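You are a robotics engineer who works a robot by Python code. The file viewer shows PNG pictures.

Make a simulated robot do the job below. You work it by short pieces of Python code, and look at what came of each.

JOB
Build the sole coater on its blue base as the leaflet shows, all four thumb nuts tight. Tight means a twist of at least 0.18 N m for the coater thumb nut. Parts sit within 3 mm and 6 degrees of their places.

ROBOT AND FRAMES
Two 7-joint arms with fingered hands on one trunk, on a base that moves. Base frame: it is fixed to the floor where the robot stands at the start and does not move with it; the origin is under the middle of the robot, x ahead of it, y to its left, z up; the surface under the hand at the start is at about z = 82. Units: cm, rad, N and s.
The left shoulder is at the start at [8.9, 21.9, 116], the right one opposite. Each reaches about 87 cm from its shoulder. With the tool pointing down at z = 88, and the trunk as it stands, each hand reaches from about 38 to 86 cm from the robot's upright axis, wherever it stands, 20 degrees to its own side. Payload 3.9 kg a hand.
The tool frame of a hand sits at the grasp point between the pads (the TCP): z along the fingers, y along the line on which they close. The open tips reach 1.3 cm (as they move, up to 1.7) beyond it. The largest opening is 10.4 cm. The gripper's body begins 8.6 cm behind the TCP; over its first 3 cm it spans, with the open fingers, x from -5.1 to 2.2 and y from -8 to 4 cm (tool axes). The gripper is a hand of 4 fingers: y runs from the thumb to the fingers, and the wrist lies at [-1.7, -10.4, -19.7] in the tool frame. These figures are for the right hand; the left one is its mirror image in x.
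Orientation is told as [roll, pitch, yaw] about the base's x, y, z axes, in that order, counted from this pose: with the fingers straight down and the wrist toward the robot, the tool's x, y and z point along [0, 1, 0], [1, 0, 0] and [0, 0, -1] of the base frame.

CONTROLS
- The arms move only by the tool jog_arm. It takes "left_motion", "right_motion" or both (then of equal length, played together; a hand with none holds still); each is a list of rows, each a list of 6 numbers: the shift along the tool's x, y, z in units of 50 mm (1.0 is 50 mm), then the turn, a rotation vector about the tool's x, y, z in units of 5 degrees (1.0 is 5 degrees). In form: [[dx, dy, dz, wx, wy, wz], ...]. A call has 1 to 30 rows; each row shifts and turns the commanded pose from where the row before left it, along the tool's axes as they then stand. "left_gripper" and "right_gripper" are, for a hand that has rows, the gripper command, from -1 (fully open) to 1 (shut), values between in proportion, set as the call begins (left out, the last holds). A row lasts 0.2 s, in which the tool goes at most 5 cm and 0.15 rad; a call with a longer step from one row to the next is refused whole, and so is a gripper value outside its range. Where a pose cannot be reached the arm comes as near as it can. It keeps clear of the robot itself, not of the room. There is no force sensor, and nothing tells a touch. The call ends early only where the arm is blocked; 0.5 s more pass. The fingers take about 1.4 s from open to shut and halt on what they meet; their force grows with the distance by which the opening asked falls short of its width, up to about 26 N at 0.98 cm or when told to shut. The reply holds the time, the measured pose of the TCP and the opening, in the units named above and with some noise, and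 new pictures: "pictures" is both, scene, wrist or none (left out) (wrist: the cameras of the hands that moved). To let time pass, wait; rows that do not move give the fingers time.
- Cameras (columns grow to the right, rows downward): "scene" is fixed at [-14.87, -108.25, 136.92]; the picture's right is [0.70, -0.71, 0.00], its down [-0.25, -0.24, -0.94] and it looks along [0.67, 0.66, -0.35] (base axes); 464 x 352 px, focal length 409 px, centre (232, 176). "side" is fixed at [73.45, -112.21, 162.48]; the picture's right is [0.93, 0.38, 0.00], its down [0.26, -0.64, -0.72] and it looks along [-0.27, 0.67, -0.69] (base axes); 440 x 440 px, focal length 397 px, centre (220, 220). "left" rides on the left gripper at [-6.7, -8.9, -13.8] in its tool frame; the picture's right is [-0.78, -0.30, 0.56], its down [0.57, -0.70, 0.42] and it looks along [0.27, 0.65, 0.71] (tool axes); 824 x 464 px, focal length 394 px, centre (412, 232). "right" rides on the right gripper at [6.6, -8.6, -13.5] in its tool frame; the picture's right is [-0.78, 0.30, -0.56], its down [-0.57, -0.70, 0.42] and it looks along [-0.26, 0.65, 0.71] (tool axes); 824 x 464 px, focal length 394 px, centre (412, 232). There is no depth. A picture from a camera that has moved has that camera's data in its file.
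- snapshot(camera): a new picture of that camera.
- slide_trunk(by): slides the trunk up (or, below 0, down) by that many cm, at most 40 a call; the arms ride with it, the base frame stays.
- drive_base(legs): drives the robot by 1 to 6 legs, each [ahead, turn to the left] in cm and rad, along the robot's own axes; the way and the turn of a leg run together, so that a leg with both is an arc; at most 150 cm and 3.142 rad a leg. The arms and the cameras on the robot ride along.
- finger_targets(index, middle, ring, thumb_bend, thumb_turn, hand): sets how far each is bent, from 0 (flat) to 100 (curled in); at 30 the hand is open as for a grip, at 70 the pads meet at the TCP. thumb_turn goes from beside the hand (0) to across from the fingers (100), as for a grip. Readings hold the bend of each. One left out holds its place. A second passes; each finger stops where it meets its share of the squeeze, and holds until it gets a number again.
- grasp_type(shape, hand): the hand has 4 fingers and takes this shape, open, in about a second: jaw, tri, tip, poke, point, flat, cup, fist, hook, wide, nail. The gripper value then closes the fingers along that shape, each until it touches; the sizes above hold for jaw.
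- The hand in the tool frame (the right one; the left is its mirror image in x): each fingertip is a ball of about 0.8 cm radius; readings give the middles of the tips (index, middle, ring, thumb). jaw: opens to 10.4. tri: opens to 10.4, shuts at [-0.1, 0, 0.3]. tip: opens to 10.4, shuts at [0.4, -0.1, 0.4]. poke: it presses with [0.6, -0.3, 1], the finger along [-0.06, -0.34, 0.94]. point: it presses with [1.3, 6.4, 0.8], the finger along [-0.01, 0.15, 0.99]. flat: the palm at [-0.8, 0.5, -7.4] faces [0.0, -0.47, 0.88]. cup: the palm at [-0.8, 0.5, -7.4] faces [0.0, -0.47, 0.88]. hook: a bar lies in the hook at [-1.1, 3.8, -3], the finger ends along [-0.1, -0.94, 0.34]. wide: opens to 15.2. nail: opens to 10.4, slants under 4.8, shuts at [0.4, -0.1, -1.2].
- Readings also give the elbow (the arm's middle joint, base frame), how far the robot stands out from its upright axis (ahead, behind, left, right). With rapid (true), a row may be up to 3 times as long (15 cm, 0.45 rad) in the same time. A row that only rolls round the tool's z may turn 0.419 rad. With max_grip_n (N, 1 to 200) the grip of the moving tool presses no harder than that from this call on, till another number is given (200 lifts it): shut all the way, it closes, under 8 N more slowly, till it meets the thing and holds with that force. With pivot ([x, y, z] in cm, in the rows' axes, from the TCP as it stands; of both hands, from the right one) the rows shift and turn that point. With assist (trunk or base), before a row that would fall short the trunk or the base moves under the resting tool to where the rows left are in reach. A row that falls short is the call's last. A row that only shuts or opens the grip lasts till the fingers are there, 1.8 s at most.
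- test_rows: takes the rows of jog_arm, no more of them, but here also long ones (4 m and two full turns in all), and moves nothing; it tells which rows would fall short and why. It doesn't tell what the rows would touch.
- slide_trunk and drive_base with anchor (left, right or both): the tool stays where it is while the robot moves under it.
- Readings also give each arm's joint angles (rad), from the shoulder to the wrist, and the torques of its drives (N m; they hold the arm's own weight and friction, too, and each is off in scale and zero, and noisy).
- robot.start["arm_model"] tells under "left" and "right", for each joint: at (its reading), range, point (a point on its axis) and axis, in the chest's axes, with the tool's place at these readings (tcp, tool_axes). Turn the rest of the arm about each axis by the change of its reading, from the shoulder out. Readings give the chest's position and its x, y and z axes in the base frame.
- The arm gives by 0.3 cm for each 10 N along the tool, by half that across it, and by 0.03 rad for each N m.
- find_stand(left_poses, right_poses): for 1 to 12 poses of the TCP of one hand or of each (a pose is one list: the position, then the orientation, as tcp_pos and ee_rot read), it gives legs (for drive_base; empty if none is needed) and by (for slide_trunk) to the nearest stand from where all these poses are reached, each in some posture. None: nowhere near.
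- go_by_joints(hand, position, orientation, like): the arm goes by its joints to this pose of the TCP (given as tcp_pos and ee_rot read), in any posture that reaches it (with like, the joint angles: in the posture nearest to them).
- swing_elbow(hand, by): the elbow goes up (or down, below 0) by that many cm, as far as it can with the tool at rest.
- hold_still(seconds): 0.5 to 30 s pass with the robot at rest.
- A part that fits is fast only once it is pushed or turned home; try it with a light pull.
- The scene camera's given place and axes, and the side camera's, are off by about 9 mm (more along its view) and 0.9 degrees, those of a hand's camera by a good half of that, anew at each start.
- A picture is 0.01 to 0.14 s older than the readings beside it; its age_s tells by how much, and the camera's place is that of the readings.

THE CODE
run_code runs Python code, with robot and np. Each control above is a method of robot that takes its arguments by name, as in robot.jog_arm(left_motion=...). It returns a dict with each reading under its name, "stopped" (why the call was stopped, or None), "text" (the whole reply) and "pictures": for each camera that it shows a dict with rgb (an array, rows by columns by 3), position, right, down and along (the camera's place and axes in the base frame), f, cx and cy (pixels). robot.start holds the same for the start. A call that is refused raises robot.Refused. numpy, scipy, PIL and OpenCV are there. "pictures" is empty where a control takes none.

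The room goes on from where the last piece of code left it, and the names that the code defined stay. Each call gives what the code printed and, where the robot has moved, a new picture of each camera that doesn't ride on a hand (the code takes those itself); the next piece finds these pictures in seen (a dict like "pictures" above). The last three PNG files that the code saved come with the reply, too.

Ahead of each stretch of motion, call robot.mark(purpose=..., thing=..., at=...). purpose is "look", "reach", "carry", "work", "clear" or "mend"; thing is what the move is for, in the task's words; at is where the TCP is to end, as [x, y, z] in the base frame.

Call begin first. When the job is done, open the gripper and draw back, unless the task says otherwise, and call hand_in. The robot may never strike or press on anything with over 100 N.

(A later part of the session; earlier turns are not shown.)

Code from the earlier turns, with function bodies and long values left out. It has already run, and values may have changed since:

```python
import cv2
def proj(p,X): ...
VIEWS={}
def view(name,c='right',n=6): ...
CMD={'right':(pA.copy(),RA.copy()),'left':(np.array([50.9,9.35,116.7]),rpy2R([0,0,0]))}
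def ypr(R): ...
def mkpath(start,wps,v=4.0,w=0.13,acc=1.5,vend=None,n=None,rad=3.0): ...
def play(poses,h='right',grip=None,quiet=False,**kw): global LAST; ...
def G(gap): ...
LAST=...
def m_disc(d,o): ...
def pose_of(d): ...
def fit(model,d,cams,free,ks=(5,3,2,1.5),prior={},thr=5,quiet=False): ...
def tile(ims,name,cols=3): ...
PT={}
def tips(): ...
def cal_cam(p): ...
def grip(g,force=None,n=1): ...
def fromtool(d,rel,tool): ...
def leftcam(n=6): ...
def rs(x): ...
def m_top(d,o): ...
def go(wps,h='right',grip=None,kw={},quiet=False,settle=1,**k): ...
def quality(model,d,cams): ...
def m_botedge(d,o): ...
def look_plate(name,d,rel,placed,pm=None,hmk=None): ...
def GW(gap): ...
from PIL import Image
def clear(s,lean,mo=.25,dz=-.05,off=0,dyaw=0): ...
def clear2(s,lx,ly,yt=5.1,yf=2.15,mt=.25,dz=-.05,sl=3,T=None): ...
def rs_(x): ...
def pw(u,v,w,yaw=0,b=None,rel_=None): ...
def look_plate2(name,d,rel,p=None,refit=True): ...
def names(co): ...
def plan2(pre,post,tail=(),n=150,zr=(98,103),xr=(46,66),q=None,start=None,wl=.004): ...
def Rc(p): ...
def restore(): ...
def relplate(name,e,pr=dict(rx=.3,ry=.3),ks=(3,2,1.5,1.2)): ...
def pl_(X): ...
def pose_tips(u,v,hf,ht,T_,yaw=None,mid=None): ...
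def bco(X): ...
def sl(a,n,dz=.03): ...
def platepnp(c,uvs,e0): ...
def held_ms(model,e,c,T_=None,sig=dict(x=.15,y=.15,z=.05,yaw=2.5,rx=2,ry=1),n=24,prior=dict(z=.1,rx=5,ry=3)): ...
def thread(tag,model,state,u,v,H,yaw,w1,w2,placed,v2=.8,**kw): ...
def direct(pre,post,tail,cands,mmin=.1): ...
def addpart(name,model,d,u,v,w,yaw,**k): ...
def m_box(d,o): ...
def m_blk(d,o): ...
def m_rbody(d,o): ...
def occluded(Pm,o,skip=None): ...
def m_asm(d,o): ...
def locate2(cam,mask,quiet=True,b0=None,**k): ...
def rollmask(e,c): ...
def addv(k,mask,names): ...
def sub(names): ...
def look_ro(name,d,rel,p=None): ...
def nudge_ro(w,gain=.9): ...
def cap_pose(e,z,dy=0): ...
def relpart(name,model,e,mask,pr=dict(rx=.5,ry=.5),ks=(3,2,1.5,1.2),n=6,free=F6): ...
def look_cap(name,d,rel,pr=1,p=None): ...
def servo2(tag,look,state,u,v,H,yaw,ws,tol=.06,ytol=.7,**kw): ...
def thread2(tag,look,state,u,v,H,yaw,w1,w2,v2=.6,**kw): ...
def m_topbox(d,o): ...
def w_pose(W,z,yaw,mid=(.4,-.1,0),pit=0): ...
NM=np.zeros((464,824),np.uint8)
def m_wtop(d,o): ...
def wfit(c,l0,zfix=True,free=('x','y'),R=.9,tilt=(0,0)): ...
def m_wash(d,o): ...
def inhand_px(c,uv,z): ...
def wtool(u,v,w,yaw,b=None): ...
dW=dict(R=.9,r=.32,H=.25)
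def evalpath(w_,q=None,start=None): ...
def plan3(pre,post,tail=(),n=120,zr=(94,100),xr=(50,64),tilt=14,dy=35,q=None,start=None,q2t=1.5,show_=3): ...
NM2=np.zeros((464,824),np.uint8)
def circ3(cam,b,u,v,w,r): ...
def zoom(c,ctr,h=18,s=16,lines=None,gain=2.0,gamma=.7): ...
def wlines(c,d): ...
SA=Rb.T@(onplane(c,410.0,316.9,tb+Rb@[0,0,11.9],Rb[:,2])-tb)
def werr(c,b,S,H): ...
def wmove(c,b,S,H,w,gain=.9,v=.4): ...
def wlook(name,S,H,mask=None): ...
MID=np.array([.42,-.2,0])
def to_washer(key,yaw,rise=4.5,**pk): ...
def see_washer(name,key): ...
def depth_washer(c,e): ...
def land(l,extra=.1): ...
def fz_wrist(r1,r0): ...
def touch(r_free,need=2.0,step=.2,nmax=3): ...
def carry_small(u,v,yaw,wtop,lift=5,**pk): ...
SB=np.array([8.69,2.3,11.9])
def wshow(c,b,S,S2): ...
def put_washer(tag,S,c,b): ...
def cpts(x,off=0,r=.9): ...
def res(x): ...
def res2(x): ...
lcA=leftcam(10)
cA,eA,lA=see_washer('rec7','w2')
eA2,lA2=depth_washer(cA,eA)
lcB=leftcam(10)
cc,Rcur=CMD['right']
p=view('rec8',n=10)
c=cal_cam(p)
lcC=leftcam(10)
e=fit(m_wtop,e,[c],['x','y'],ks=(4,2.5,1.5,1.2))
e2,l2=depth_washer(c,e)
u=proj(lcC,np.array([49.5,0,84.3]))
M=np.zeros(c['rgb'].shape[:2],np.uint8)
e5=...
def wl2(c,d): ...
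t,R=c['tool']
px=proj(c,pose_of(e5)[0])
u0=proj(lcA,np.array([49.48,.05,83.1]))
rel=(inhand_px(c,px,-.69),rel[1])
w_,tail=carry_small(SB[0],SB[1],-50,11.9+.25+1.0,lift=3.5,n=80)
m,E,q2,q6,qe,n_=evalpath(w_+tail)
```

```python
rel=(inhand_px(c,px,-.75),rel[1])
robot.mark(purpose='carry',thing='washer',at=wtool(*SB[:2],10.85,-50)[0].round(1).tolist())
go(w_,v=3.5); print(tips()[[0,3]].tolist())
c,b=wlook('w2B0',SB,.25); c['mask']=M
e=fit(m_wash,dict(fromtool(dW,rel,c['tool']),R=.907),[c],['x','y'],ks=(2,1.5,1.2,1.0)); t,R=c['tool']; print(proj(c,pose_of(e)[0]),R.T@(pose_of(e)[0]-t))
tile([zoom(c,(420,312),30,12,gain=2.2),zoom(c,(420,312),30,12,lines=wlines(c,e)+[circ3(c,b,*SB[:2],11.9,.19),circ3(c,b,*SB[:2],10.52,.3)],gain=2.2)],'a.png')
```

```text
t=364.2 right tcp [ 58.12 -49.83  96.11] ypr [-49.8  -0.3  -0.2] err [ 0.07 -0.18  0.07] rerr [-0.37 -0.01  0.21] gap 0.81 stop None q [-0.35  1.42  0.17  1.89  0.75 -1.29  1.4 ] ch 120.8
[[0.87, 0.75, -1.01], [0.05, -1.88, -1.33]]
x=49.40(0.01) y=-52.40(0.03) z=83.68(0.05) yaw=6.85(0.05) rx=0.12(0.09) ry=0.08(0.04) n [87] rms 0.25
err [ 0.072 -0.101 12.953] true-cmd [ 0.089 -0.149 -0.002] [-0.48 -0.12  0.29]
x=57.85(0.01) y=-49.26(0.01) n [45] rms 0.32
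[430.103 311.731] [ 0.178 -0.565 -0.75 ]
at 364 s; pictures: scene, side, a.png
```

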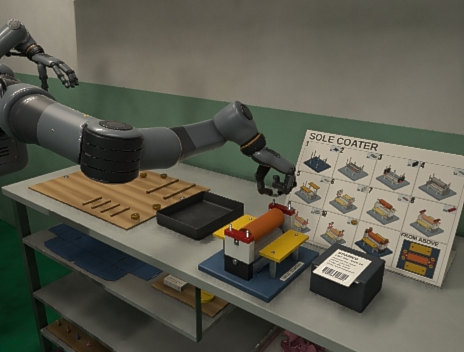

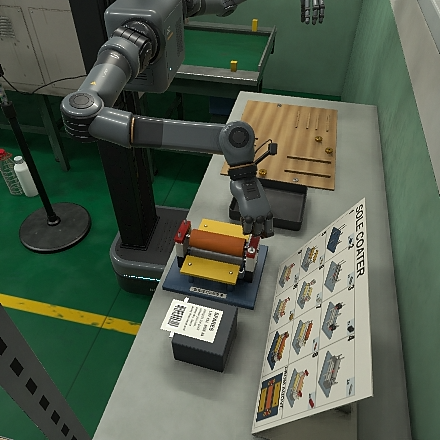

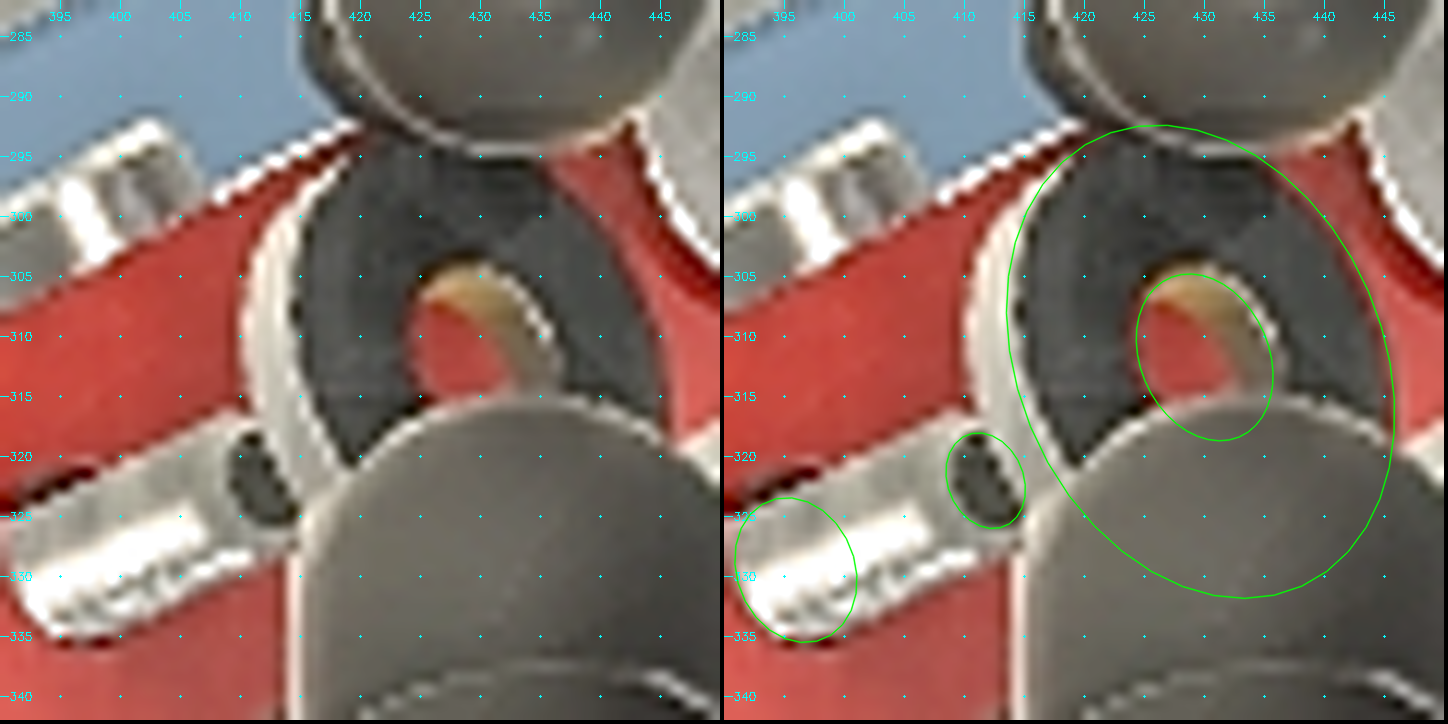

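```python
rel=(inhand_px(c,(430.25,311.7),-.75),rel[1]); print(rel[0],werr(c,b,SB,.25))
def wz(c,b,S,ctr=(426,311),h=22,s=16):
    return [zoom(c,ctr,h,s,gain=2.2),zoom(c,ctr,h,s,lines=wl2(c,fromtool(dW,rel,c['tool']))+[circ3(c,b,*S[:2],11.9,.19),circ3(c,b,*S[:2],10.52,.3)],gain=2.2)]
wmove(c,b,SB,.25,12.08); c,b=wlook('w2B1',SB,.25); print(tips()[[0,3]].tolist())
tile(wz(c,b,SB),'a.png')
```

```text
[ 0.172 -0.559 -0.75 ] [ 0.051 -0.174 12.953]
x=49.48(0.01) y=-52.39(0.03) z=83.62(0.05) yaw=6.85(0.05) rx=0.06(0.09) ry=0.11(0.06) n [67] rms 0.22
err [ 0.034  0.078 12.023] true-cmd [ 0.108 -0.051 -0.06 ] [-0.37 -0.21  0.23]
[[0.87, 0.75, -1.01], [0.05, -1.88, -1.33]]
at 365 s; pictures: scene, side, a.png
```

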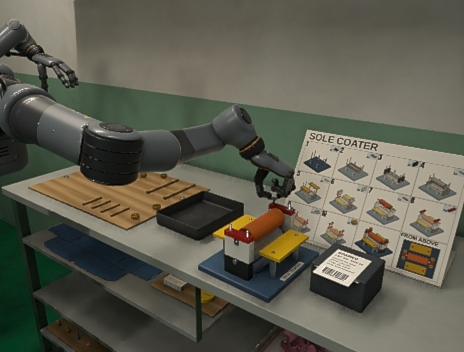

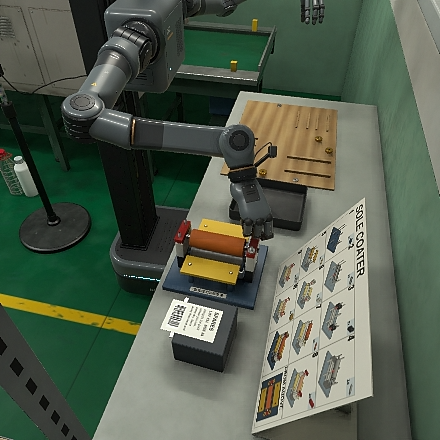

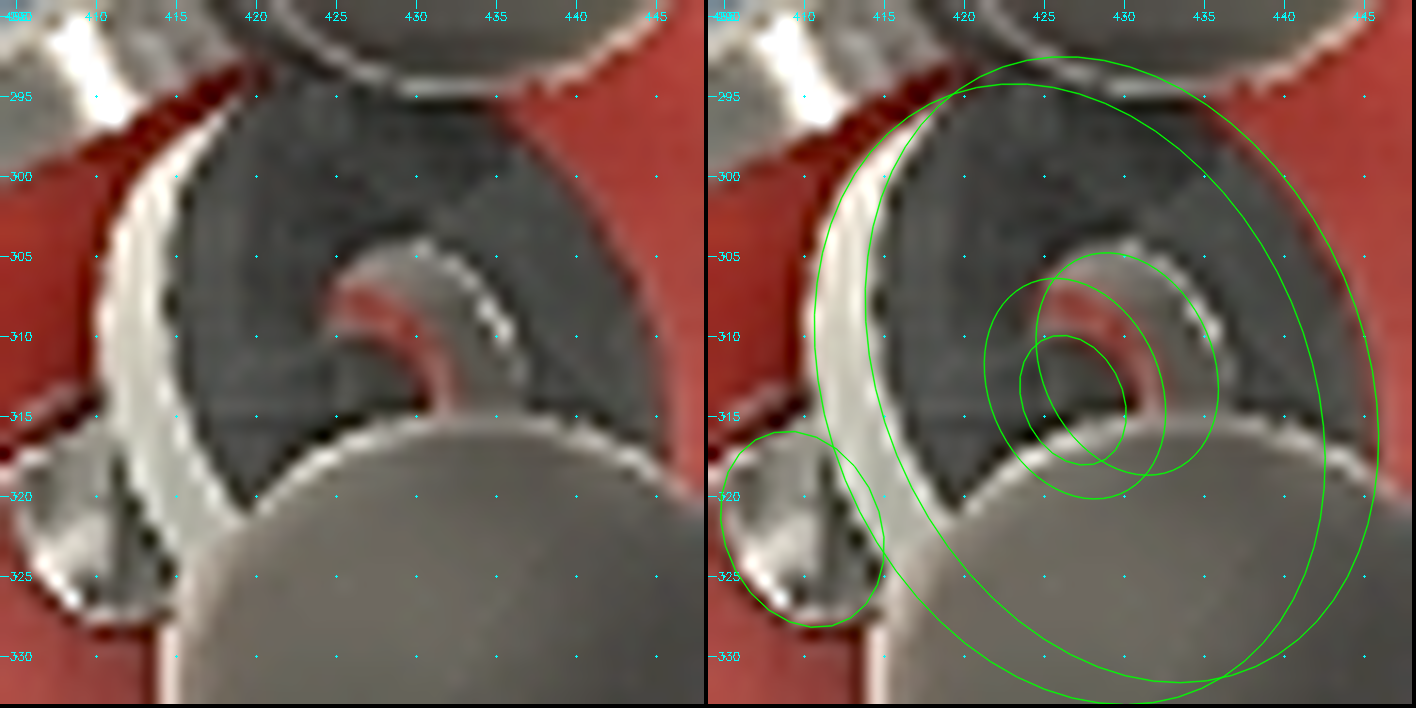

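```python
wmove(c,b,SB,.25,11.9,gain=.8,v=.15); c,b=wlook('w2B2',SB,.25); print(tips()[[0,3]].tolist())
tile(wz(c,b,SB),'a.png')
```

```text
x=49.48(0.01) y=-52.32(0.03) z=83.60(0.05) yaw=6.84(0.05) rx=0.03(0.09) ry=0.09(0.06) n [65] rms 0.23
err [ 0.029  0.019 12.034] true-cmd [ 0.13  -0.044  0.073] [-0.32 -0.15  0.31]
[[0.87, 0.75, -1.01], [0.05, -1.88, -1.33]]
at 366 s; pictures: scene, side, a.png
```

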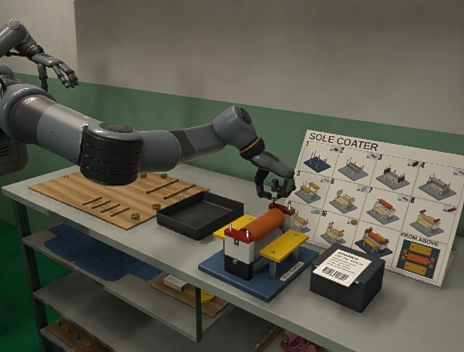

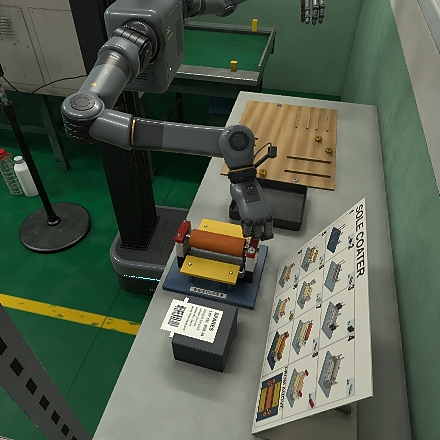

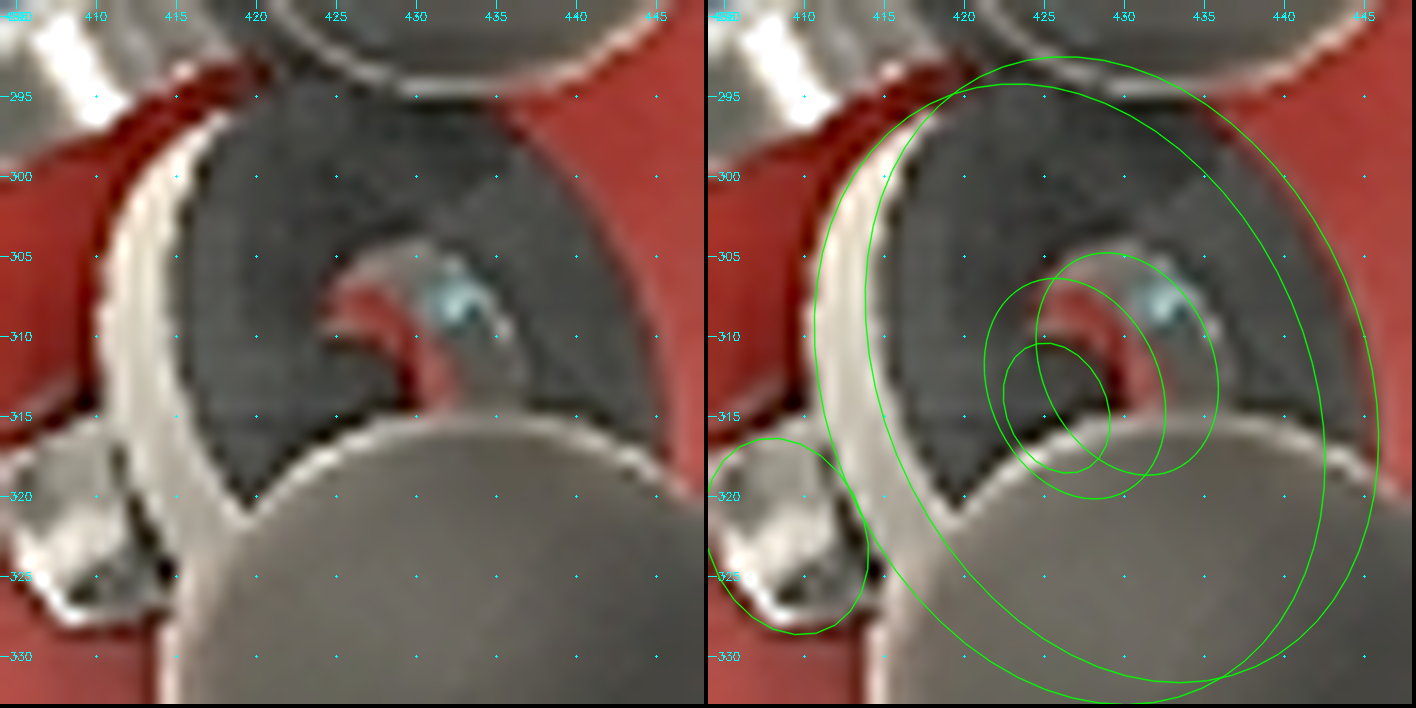

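```python
wmove(c,b,SB,.25,11.72,gain=.8,v=.15); c,b=wlook('w2B3',SB,.25); print(tips()[[0,3]].tolist())
tile(wz(c,b,SB),'a.png')
```

```text
x=49.50(0.01) y=-52.32(0.03) z=83.60(0.05) yaw=6.84(0.05) rx=0.01(0.09) ry=0.17(0.06) n [64] rms 0.25
err [-0.035 -0.001 11.592] true-cmd [ 0.091 -0.053 -0.055] [-0.27 -0.19  0.27]
[[0.87, 0.75, -1.01], [0.05, -1.88, -1.33]]
at 367 s; pictures: scene, side, a.png
```

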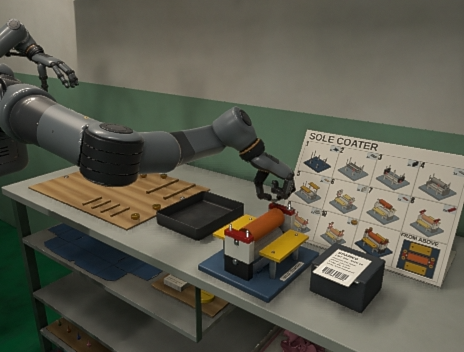

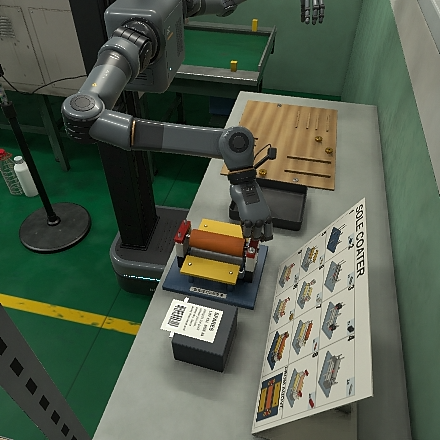

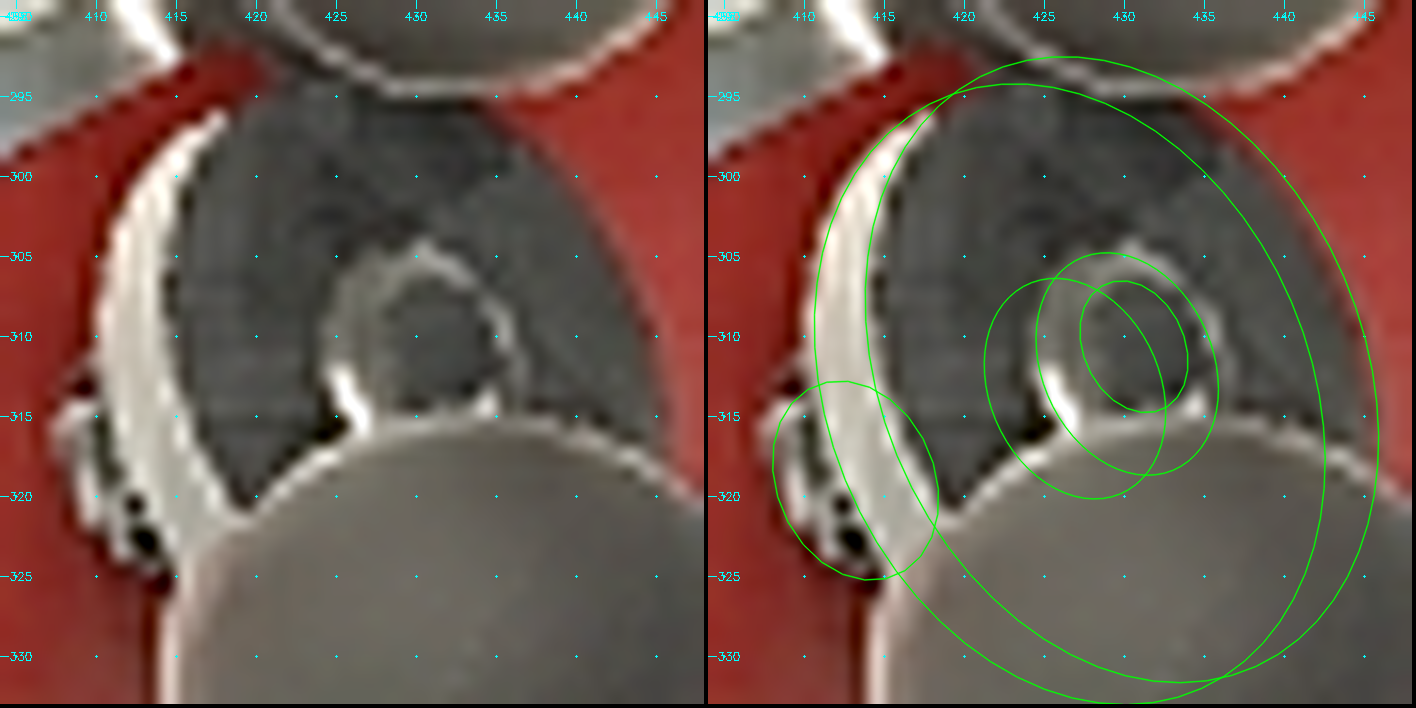

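```python
wmove(c,b,SB,.25,10.9,gain=.5,v=.25); c,b=wlook('w2B4',SB,.25); print(tips()[[0,3]].tolist()); ims=[zoom(c,(426,311),30,12,gain=2.2)]
robot.mark(purpose='clear',thing='washer',at=CMD['right'][0].round(1).tolist())
grip(G(2.5),n=2)
c,b=wlook('w2B5',SB,.25)
ims.append(zoom(c,(426,311),30,12,gain=2.2,lines=[circ3(c,b,*SB[:2],10.77,.9),circ3(c,b,*SB[:2],11.9,.19)]))
tile(ims,'a.png')
```

```text
x=49.45(0.01) y=-52.34(0.03) z=83.58(0.05) yaw=6.81(0.05) rx=0.01(0.09) ry=0.16(0.06) n [62] rms 0.24
err [-0.052 -0.015 11.043] true-cmd [ 0.061 -0.072  0.089] [-0.3  -0.23  0.29]
[[0.87, 0.75, -1.01], [0.05, -1.88, -1.33]]
t=369.0 right tcp [ 58.12 -49.59  94.17] ypr [-49.8  -0.3  -0.1] err [ 0.16 -0.01  0.13] rerr [-0.29 -0.1   0.21] gap 2.65 stop None q [-0.34  1.4   0.11  1.88  0.71 -1.26  1.42] ch 120.8
 tips [[0.89, 2.01, -1.25], [-1.08, -0.34, -4.57], [-3.0, -0.74, -5.48], [-0.03, -2.25, -1.33]] [71.0, 93.0, 96.0, 50.0, 100.0]
x=49.54(0.01) y=-52.36(0.03) z=83.66(0.05) yaw=6.84(0.05) rx=0.03(0.09) ry=0.10(0.06) n [63] rms 0.25
err [-0.051 -0.059 10.988] true-cmd [ 0.067 -0.116  0.034] [-0.31 -0.19  0.3 ]
at 369 s; pictures: scene, side, a.png
```

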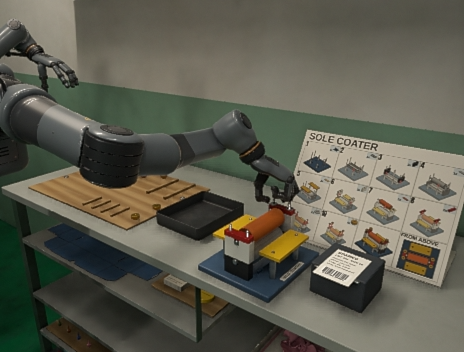

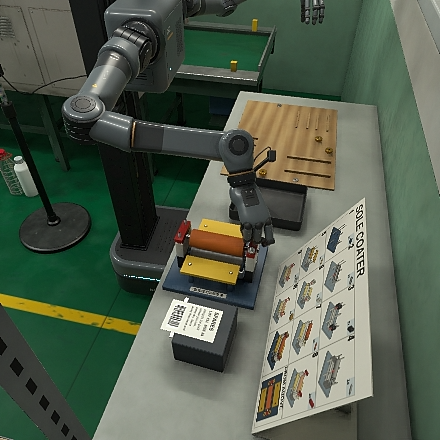

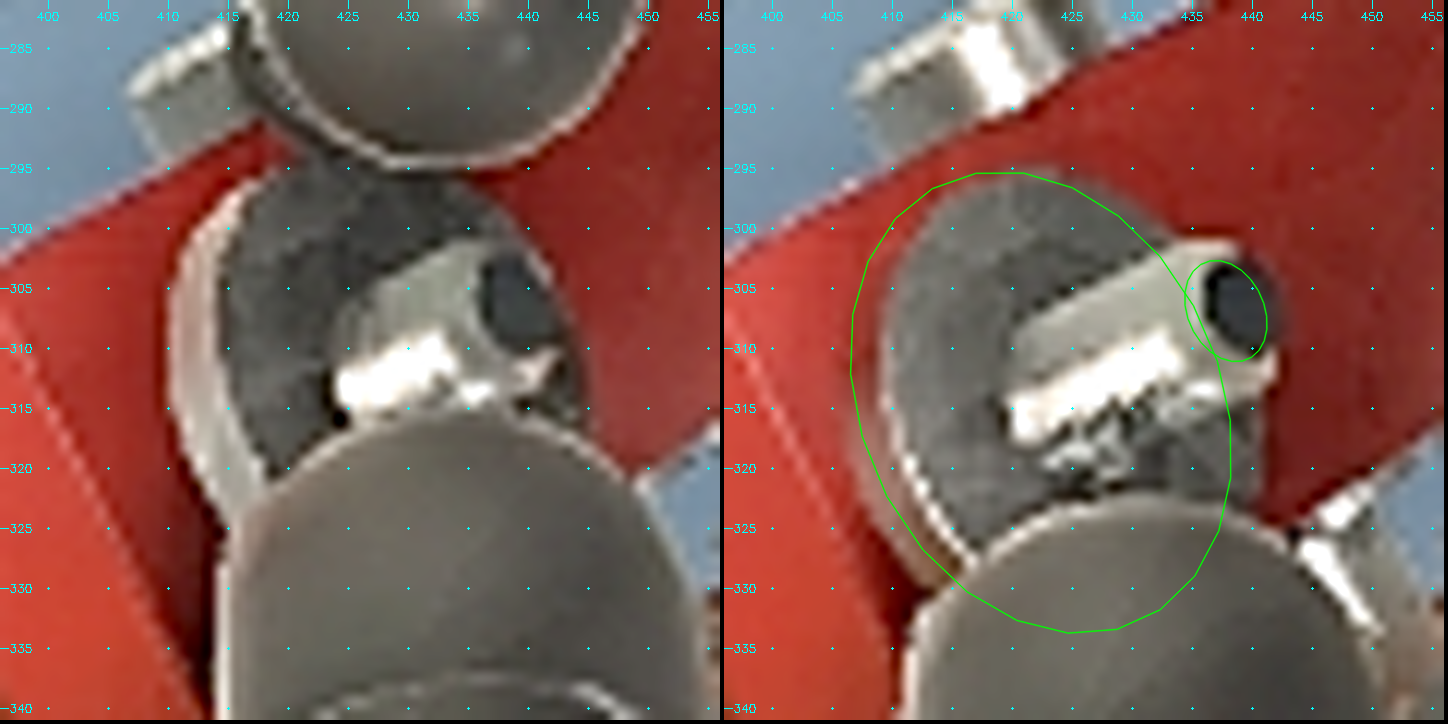

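```python
c1=cal_cam(VIEWS['w1r']); b1=locate2(c1,NM2)
tile([zoom(c1,(426,305),30,12,gain=2.2,lines=[circ3(c1,b1,*SA[:2],10.77,.9),circ3(c1,b1,*SA[:2],11.9,.19)])],'a.png')
w_,tail=to_washer('w3',5,n=80)
m,E,q2,q6,qe,n_=evalpath(w_+tail); print(m,E,q2,q6,qe.round(2)); print([ (x[0].round(1).tolist(),ypr(x[1]).round().tolist()) for x in w_])
st=tail[-1]
for (u,v) in((-8.7,-2.3),(-8.7,2.3)):
  for yaw in(-50,-65):
    end=wtool(u,v,13.1,yaw); pre=[(st[0]+[0,0,5],st[1],2.2)]; post=[(end[0]+[0,2,2.6],end[1]),end+(1.5,)]
    plan3(pre,post,[wtool(u,v,11,yaw)],n=50,q=qe,start=st,xr=(42,60))
```

```text
via [58.8  0.5 94.   0.   0.   0. ] marg 0.34 q2 1.46 q6 -1.12 [ 0.37  0.98 -0.83  1.95  0.32 -1.12  1.18] 17
0.3374441504137442 0.00016265573767693984 1.464163697575579 -1.1189794234012 [ 0.37  0.98 -0.83  1.95  0.32 -1.12  1.18]
[([58.0, -49.6, 98.5], [-50.0, 0.0, 0.0]), ([58.8, -29.9, 94.0], [-23.0, 0.0, 0.0]), ([59.7, -10.3, 88.0], [5.0, 0.0, 0.0]), ([59.7, -10.3, 84.6], [5.0, 0.0, 0.0])]
via [ 51.5   0.5  96.5 -17.2   6.5  -1.8] marg 0.16 q2 1.50 q6 -1.15 [-0.93  0.93  0.67  2.17  0.62 -1.21  1.11] 20
via [52.5  0.6 94.1 -7.2 -0.8  3.5] marg 0.19 q2 1.48 q6 -1.15 [-0.95  1.04  0.63  2.17  0.58 -1.34  1.45] 20
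via [ 51.1   0.6  98.1 -20.1  14.    0.5] marg 0.11 q2 1.47 q6 -1.15 [-0.94  0.91  0.62  2.3   0.54 -1.27  1.21] 19
via [54.8  0.7 96.  -3.2  1.4  7.2] marg 0.13 q2 1.47 q6 -1.15 [-0.96  1.03  0.58  2.3   0.53 -1.42  1.55] 19
at 369 s; pictures: a.png
```

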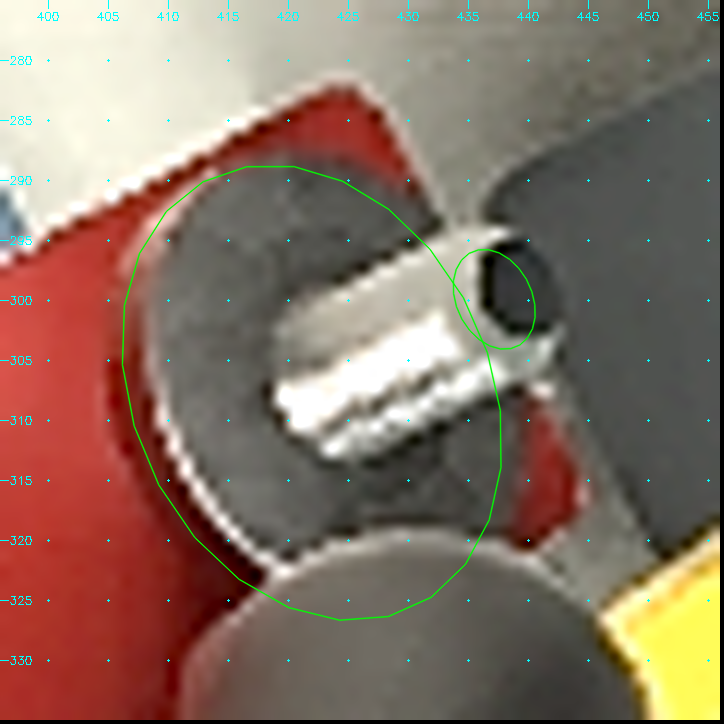

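```python
W=PT['w3'][1]; w_[-1]=w_pose(W,83.6,5,MID)+(2,)
robot.mark(purpose='reach',thing='washer',at=w_pose(W,82.3,5,MID)[0].round(1).tolist())
go(w_); r_free=LAST
c,e,l=see_washer('w3a','w3'); e2,l2=depth_washer(c,e); print(l2.round(2),tips()[[0,3]].tolist())
tile([zoom(c,(420,305),60,7,gain=1.6,lines=wlines(c,e))],'a.png',cols=2)
```

```text
t=372.9 right tcp [ 59.81 -10.37  83.44] ypr [ 4.8 -0.2 -0.2] err [ 0.09 -0.11 -0.16] rerr [-0.21 -0.25 -0.24] gap 2.63 stop None q [ 0.36  0.98 -0.8   1.98  0.33 -1.15  1.16] ch 120.78
x=59.41(0.01) y=-9.88(0.01) n [43] rms 0.19
x=59.41(0.00) y=-9.88(0.00) n [77] rms 0.19
in tool [ 0.58 -0.33  0.4 ]
x=59.36(0.04) y=-9.85(0.03) z=83.17(0.06) r=0.32(0.01) n [44] rms 0.15
[ 0.61 -0.37  0.33] [[0.89, 2.01, -1.25], [-0.03, -2.25, -1.33]]
at 373 s; pictures: scene, side, a.png
```

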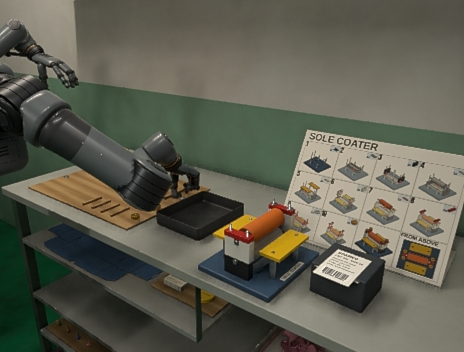

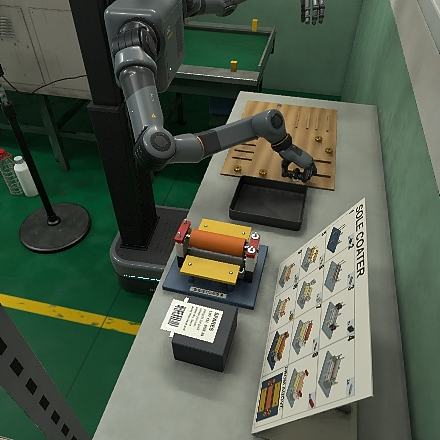

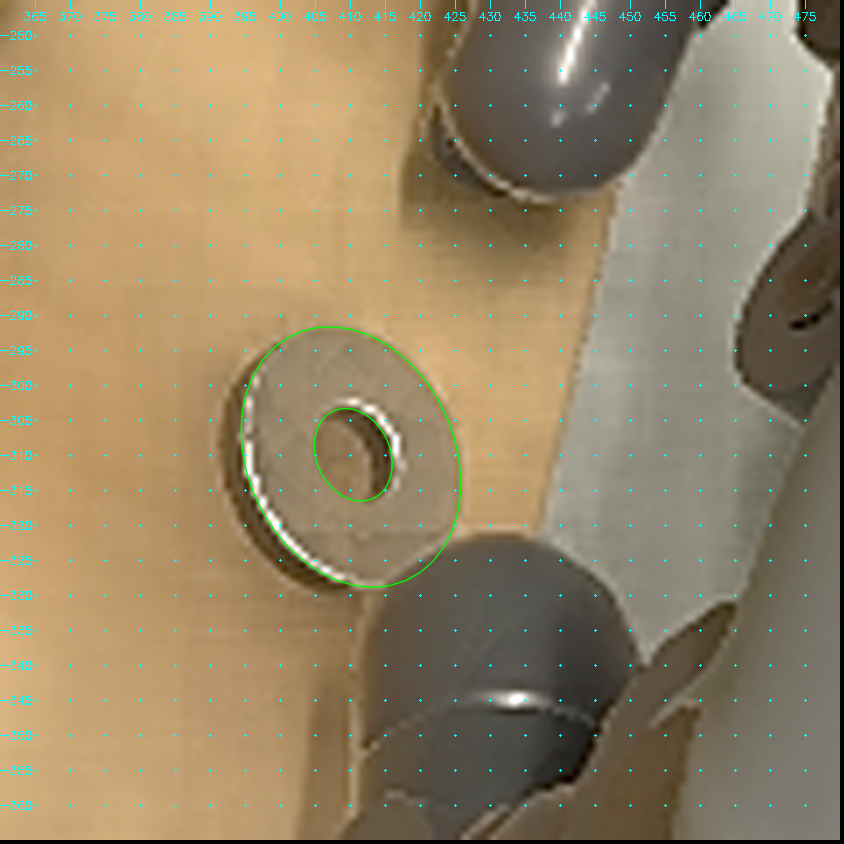

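```python
def land2(l,x=.41,y=-.15,press=.25):
    cc,Rcur=CMD['right']; tg=cc+Rcur@[l[0]-x,l[1]-y,0]; tg[2]=82.33-press
    go([(tg+[0,0,.8],Rcur,.6),(tg,Rcur,.3)],rad=.25); print('Fz',round(fz_wrist(LAST,r_free),1),tips()[[0,3]].tolist())
PT['w3']=(m_disc,dict(e))
land2((l+l2)/2)
c,e,l=see_washer('w3b','w3'); e2,l2=depth_washer(c,e); print(l2.round(2))
tile([zoom(c,(428,300),40,10,gain=1.6,lines=wlines(c,e))],'a.png',cols=2)
```

```text
t=374.0 right tcp [ 59.54 -10.1   82.35] ypr [ 4.7 -0.3 -0.1] err [ 0.04 -0.01  0.27] rerr [-0.09 -0.35 -0.3 ] gap 2.65 stop None q [ 0.35  0.96 -0.82  1.95  0.3  -1.13  1.17] ch 120.74
Fz 3.7 [[0.89, 2.01, -1.25], [-0.05, -2.15, -1.37]]
x=59.36(0.01) y=-9.82(0.01) n [39] rms 0.17
x=59.36(0.00) y=-9.82(0.00) n [69] rms 0.15
in tool [ 0.38 -0.17 -0.78]
x=59.34(0.06) y=-9.82(0.04) z=83.12(0.08) r=0.32(0.01) n [39] rms 0.13
[ 0.38 -0.19 -0.8 ]
at 374 s; pictures: scene, side, a.png
```

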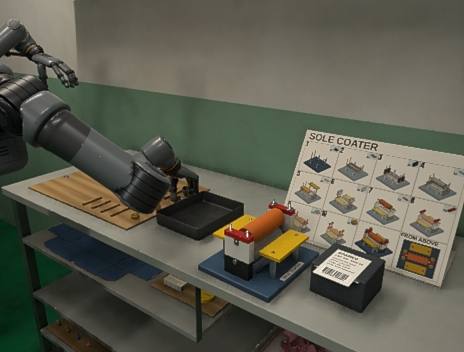

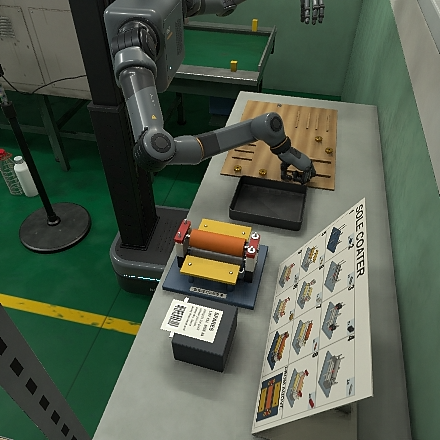

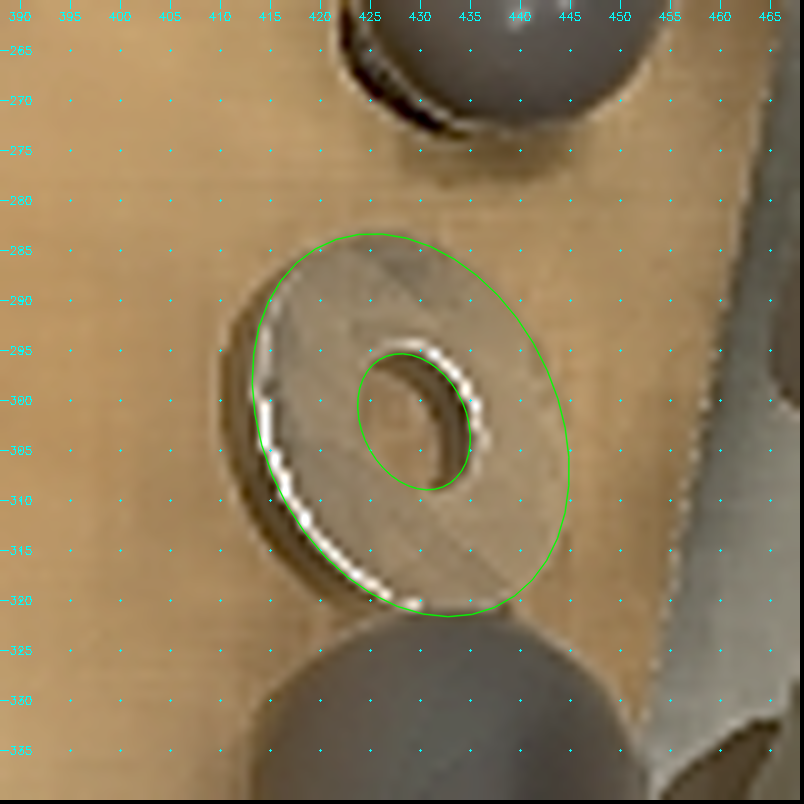

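```python
def fmask():
    M=np.zeros((464,824),np.uint8); tp=tips()
    for i,r in((3,22),(0,17)):
        cv2.circle(M,tuple(int(round(x)) for x in proj(CT,tp[i])),r,1,-1)
    return M
CT=dict(c); t,R=c['tool']; CT.update(position=R.T@(c['position']-t),right=R.T@c['right'],down=R.T@c['down'],along=R.T@c['along'])
def pick_washer(key,e0,l0):
    global rel
    lcA=leftcam(10); X0=pose_of(e0)[0]
    play([CMD['right']]*8,grip=1,max_grip_n=5); print(tips()[[0,3]].tolist())
    robot.mark(purpose='carry',thing='washer',at=DEST)
    cc,Rcur=CMD['right']; go([(cc+[0,0,2.6],Rcur,.8)]); print(tips()[[0,3]].tolist())
    p=view(key+'up',n=10); c=cal_cam(p); c['mask']=fmask(); lcC=leftcam(10); t,R=c['tool']; mid=tips()[[0,3]].mean(0)
    e=fromtool(dict(dW,R=.907),(np.array([l0[0]-.03,mid[1],-.72]),np.diag([1,-1,-1.])),c['tool']); e=fit(m_wtop,e,[c],['x','y'],ks=(4,2.5,1.5,1.2))
    e5=fit(m_wash,e,[c],['x','y','z','rx','ry'],ks=(1.5,1.2,1.0),prior=dict(z=.15,rx=10,ry=10)); print((R.T@(pose_of(e5)[0]-t)).round(2),(R.T@pose_of(e5)[1][:,2]).round(3))
    px=proj(c,pose_of(e5)[0]); u0=proj(lcA,X0)
    for z in(-.85,-.75,-.65,-.55):
        l=inhand_px(c,px,z); print(z,l.round(2),(proj(lcC,t+R@l)-u0).round(2))
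    u1=proj(lcC,pose_of(e5)[0])
    tile([zoom(c,px,24,15,gain=1.6),zoom(c,px,24,15,gain=1.6,lines=wl2(c,e5)),zoom(lcA,u0,12,30,gain=1.3),zoom(lcC,u1,12,30,gain=1.3)],'a.png',cols=2)
    return c,e5,px
DEST=wtool(-8.7,-2.3,11.1,-50)[0].round(1).tolist()
c,e5,px=pick_washer('w3',e,l)
```

```text
t=375.9 right tcp [ 59.8  -10.03  82.15] ypr [ 4.7 -0.5 -0.1] err [0.3  0.06 0.07] rerr [-0.08 -0.47 -0.3 ] gap 1.23 stop None q [ 0.35  0.96 -0.81  1.95  0.29 -1.13  1.17] ch 120.73
[[0.8, 1.09, -1.12], [0.03, -1.64, -1.39]]
t=377.2 right tcp [ 59.5  -10.15  84.58] ypr [ 4.8 -0.3 -0.2] err [-0.   -0.06 -0.1 ] rerr [-0.14 -0.36 -0.19] gap 1.16 stop None q [ 0.37  1.   -0.8   2.01  0.34 -1.18  1.17] ch 120.68
[[0.8, 1.09, -1.12], [-0.04, -1.66, -1.29]]
x=59.27(0.01) y=-9.87(0.01) n [30] rms 0.32
x=59.29(0.09) y=-9.89(0.05) z=85.32(0.11) rx=-1.43(0.97) ry=-4.42(0.97) n [48] rms 0.27
[ 0.3  -0.22 -0.7 ] [-0.081 -0.02  -0.997]
-0.85 [ 0.37 -0.33 -0.85] [-5.17 -9.34]
-0.75 [ 0.32 -0.26 -0.75] [-5.27 -8.95]
-0.65 [ 0.27 -0.18 -0.65] [-5.37 -8.56]
-0.55 [ 0.21 -0.11 -0.55] [-5.47 -8.17]
at 377 s; pictures: scene, side, a.png
```

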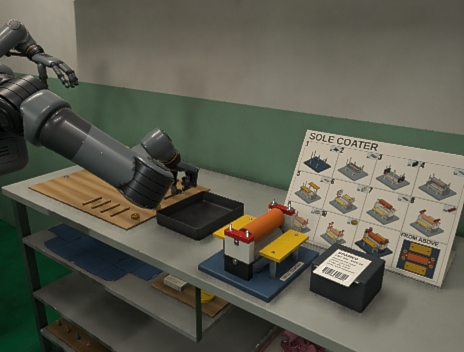

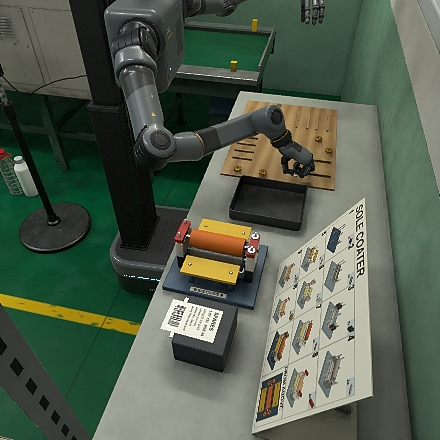

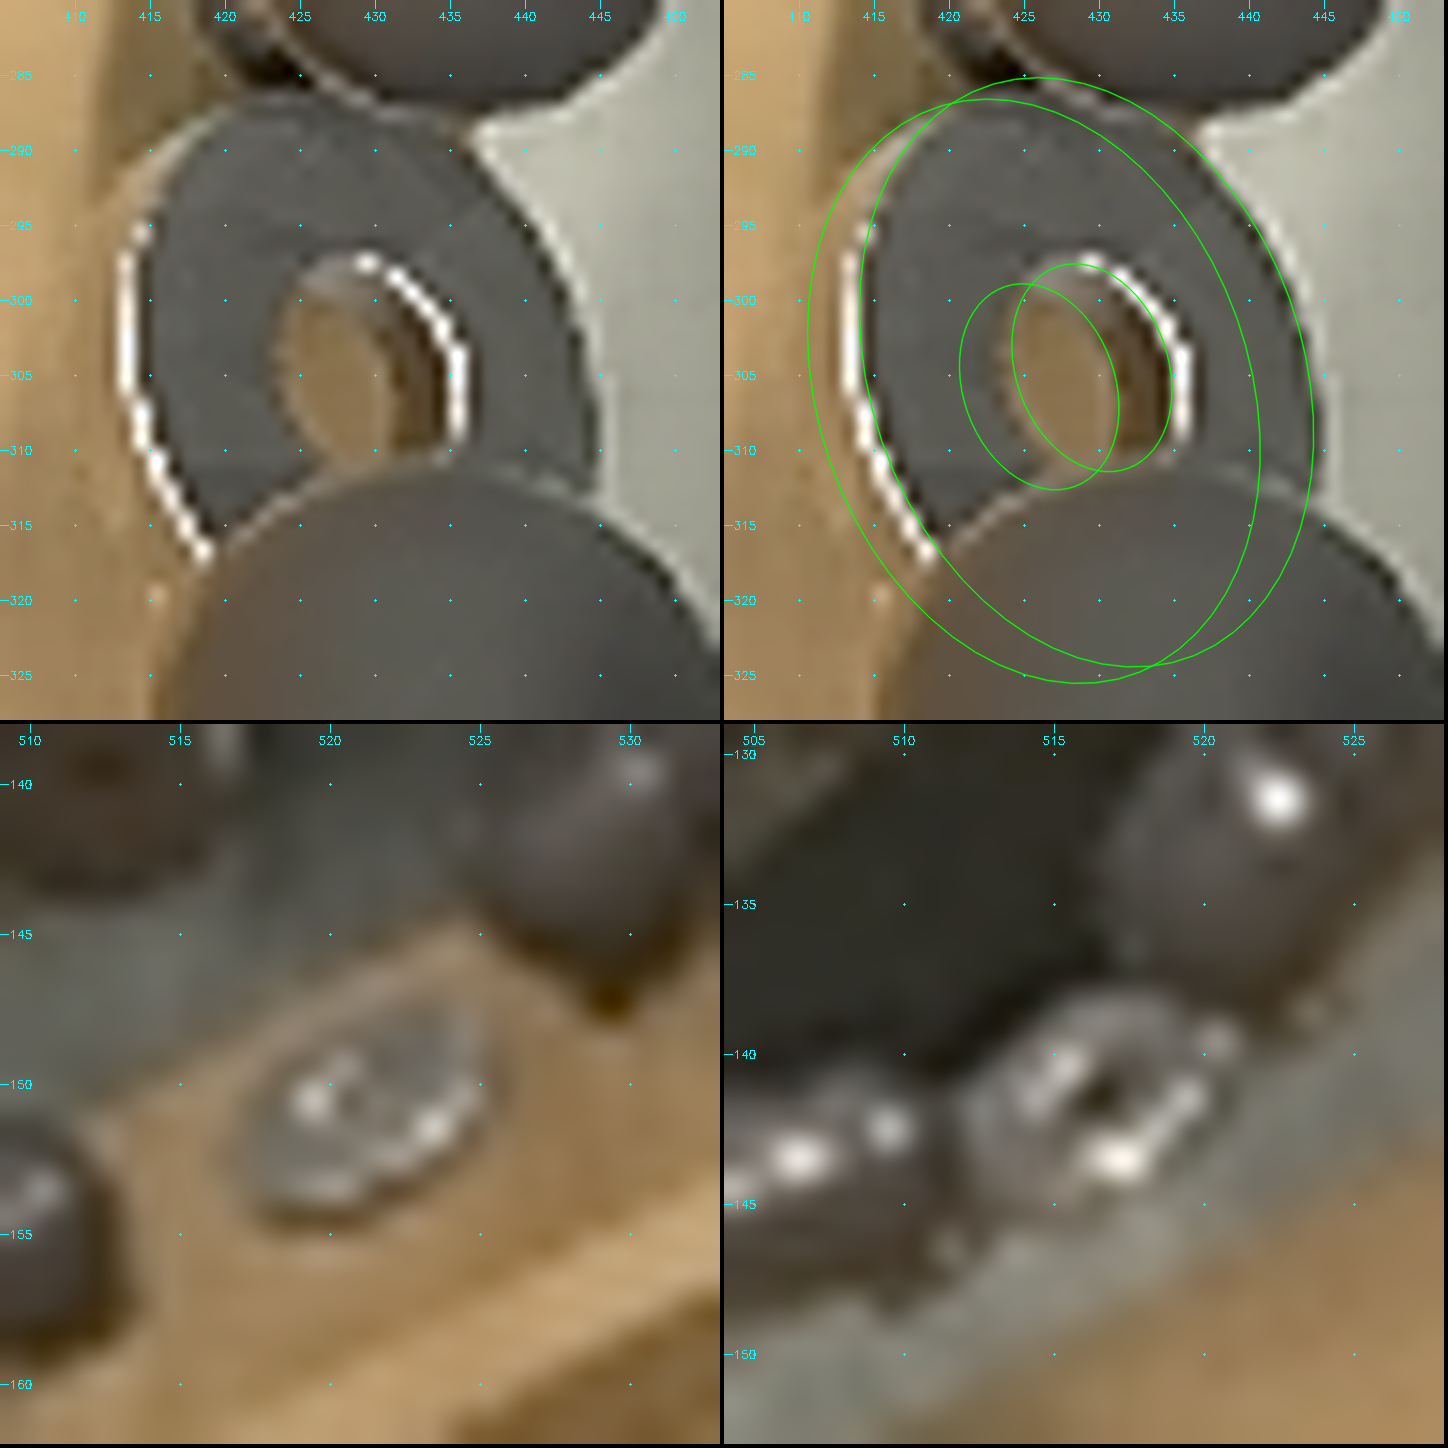

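```python
rel=(inhand_px(c,(428.7,304.7),-.76),rel[1]); print(rel[0])
SC=np.array([-8.7,-2.3]); SD=np.array([-8.7,2.3])
cc,Rcur=CMD['right']; end=wtool(*SC,13.15,-50); pre=[(cc+[0,0,4],Rcur,2.2)]; post=[(end[0]+[0.8,4,2.6],end[1]),end+(1.5,)]; tail=[wtool(*SC,11,-50)]
w_=plan3(pre,post,tail,n=100,xr=(44,58),zr=(96,101))
m,E,q2,q6,qe,n_=evalpath(w_+tail); print(m,E,q2,q6)
po=mkpath(CMD['right'],w_,v=3.5); print([p_[0].round(1).tolist() for p_ in po[8:]])
assert m>.1 and E<.005 and q2<1.8
go(w_,v=3.5); print(tips()[[0,3]].tolist())
c,b=wlook('w3C0',SC,.25); c['mask']=fmask()
e=fit(m_wash,dict(fromtool(dW,rel,c['tool']),R=.907),[c],['x','y'],ks=(2,1.5,1.2,1.0)); t,R=c['tool']; print(proj(c,pose_of(e)[0]),R.T@(pose_of(e)[0]-t))
tile([zoom(c,(418,308),30,12,gain=2.2),zoom(c,(418,308),30,12,lines=wl2(c,e)+[circ3(c,b,*SC[:2],11.9,.19),circ3(c,b,*SC[:2],10.52,.3)],gain=2.2)],'a.png')
Image.fromarray(c['rgb']).save('b.png')
```

```text
[ 0.364 -0.301 -0.76 ]
via [53.2  0.6 97.6 -5.9 -1.8  2.2] marg 0.15 q2 1.50 q6 -1.20 [-0.95  0.93  0.68  2.18  0.62 -1.2   1.12] 20
0.15158866937525728 0.00015051969514490117 1.4961730498937909 -1.1957732117865627
[[54.2, -31.3, 96.2], [53.3, -34.4, 97.3], [51.8, -37.4, 97.8], [49.8, -40.2, 97.9], [47.9, -43.1, 98.1], [46.0, -46.0, 98.2], [44.1, -48.9, 98.4], [42.5, -51.3, 98.4], [41.8, -52.8, 98.1], [41.5, -54.0, 97.4], [41.2, -55.2, 96.6], [41.0, -56.2, 96.0]]
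t=381.7 right tcp [ 41.22 -56.22  95.77] ypr [-49.8  -0.3  -0.1] err [ 0.18 -0.   -0.2 ] rerr [-0.29 -0.1   0.21] gap 1.15 stop None q [-0.86  0.86  0.72  2.2   0.62 -1.3   1.02] ch 120.69
[[0.8, 1.09, -1.12], [0.07, -1.7, -1.34]]
x=49.57(0.00) y=-52.37(0.00) z=83.62(0.01) yaw=6.77(0.02) rx=-0.07(0.02) ry=-0.05(0.02) n [230] rms 0.31
err [ 0.074 -0.114 12.681] true-cmd [ 0.09  -0.108 -0.217] [-0.25 -0.01  0.26]
x=41.24(0.01) y=-55.76(0.00) n [47] rms 0.24
[428.869 305.454] [ 0.344 -0.329 -0.76 ]
at 382 s; pictures: scene, side, a.png, b.png
```

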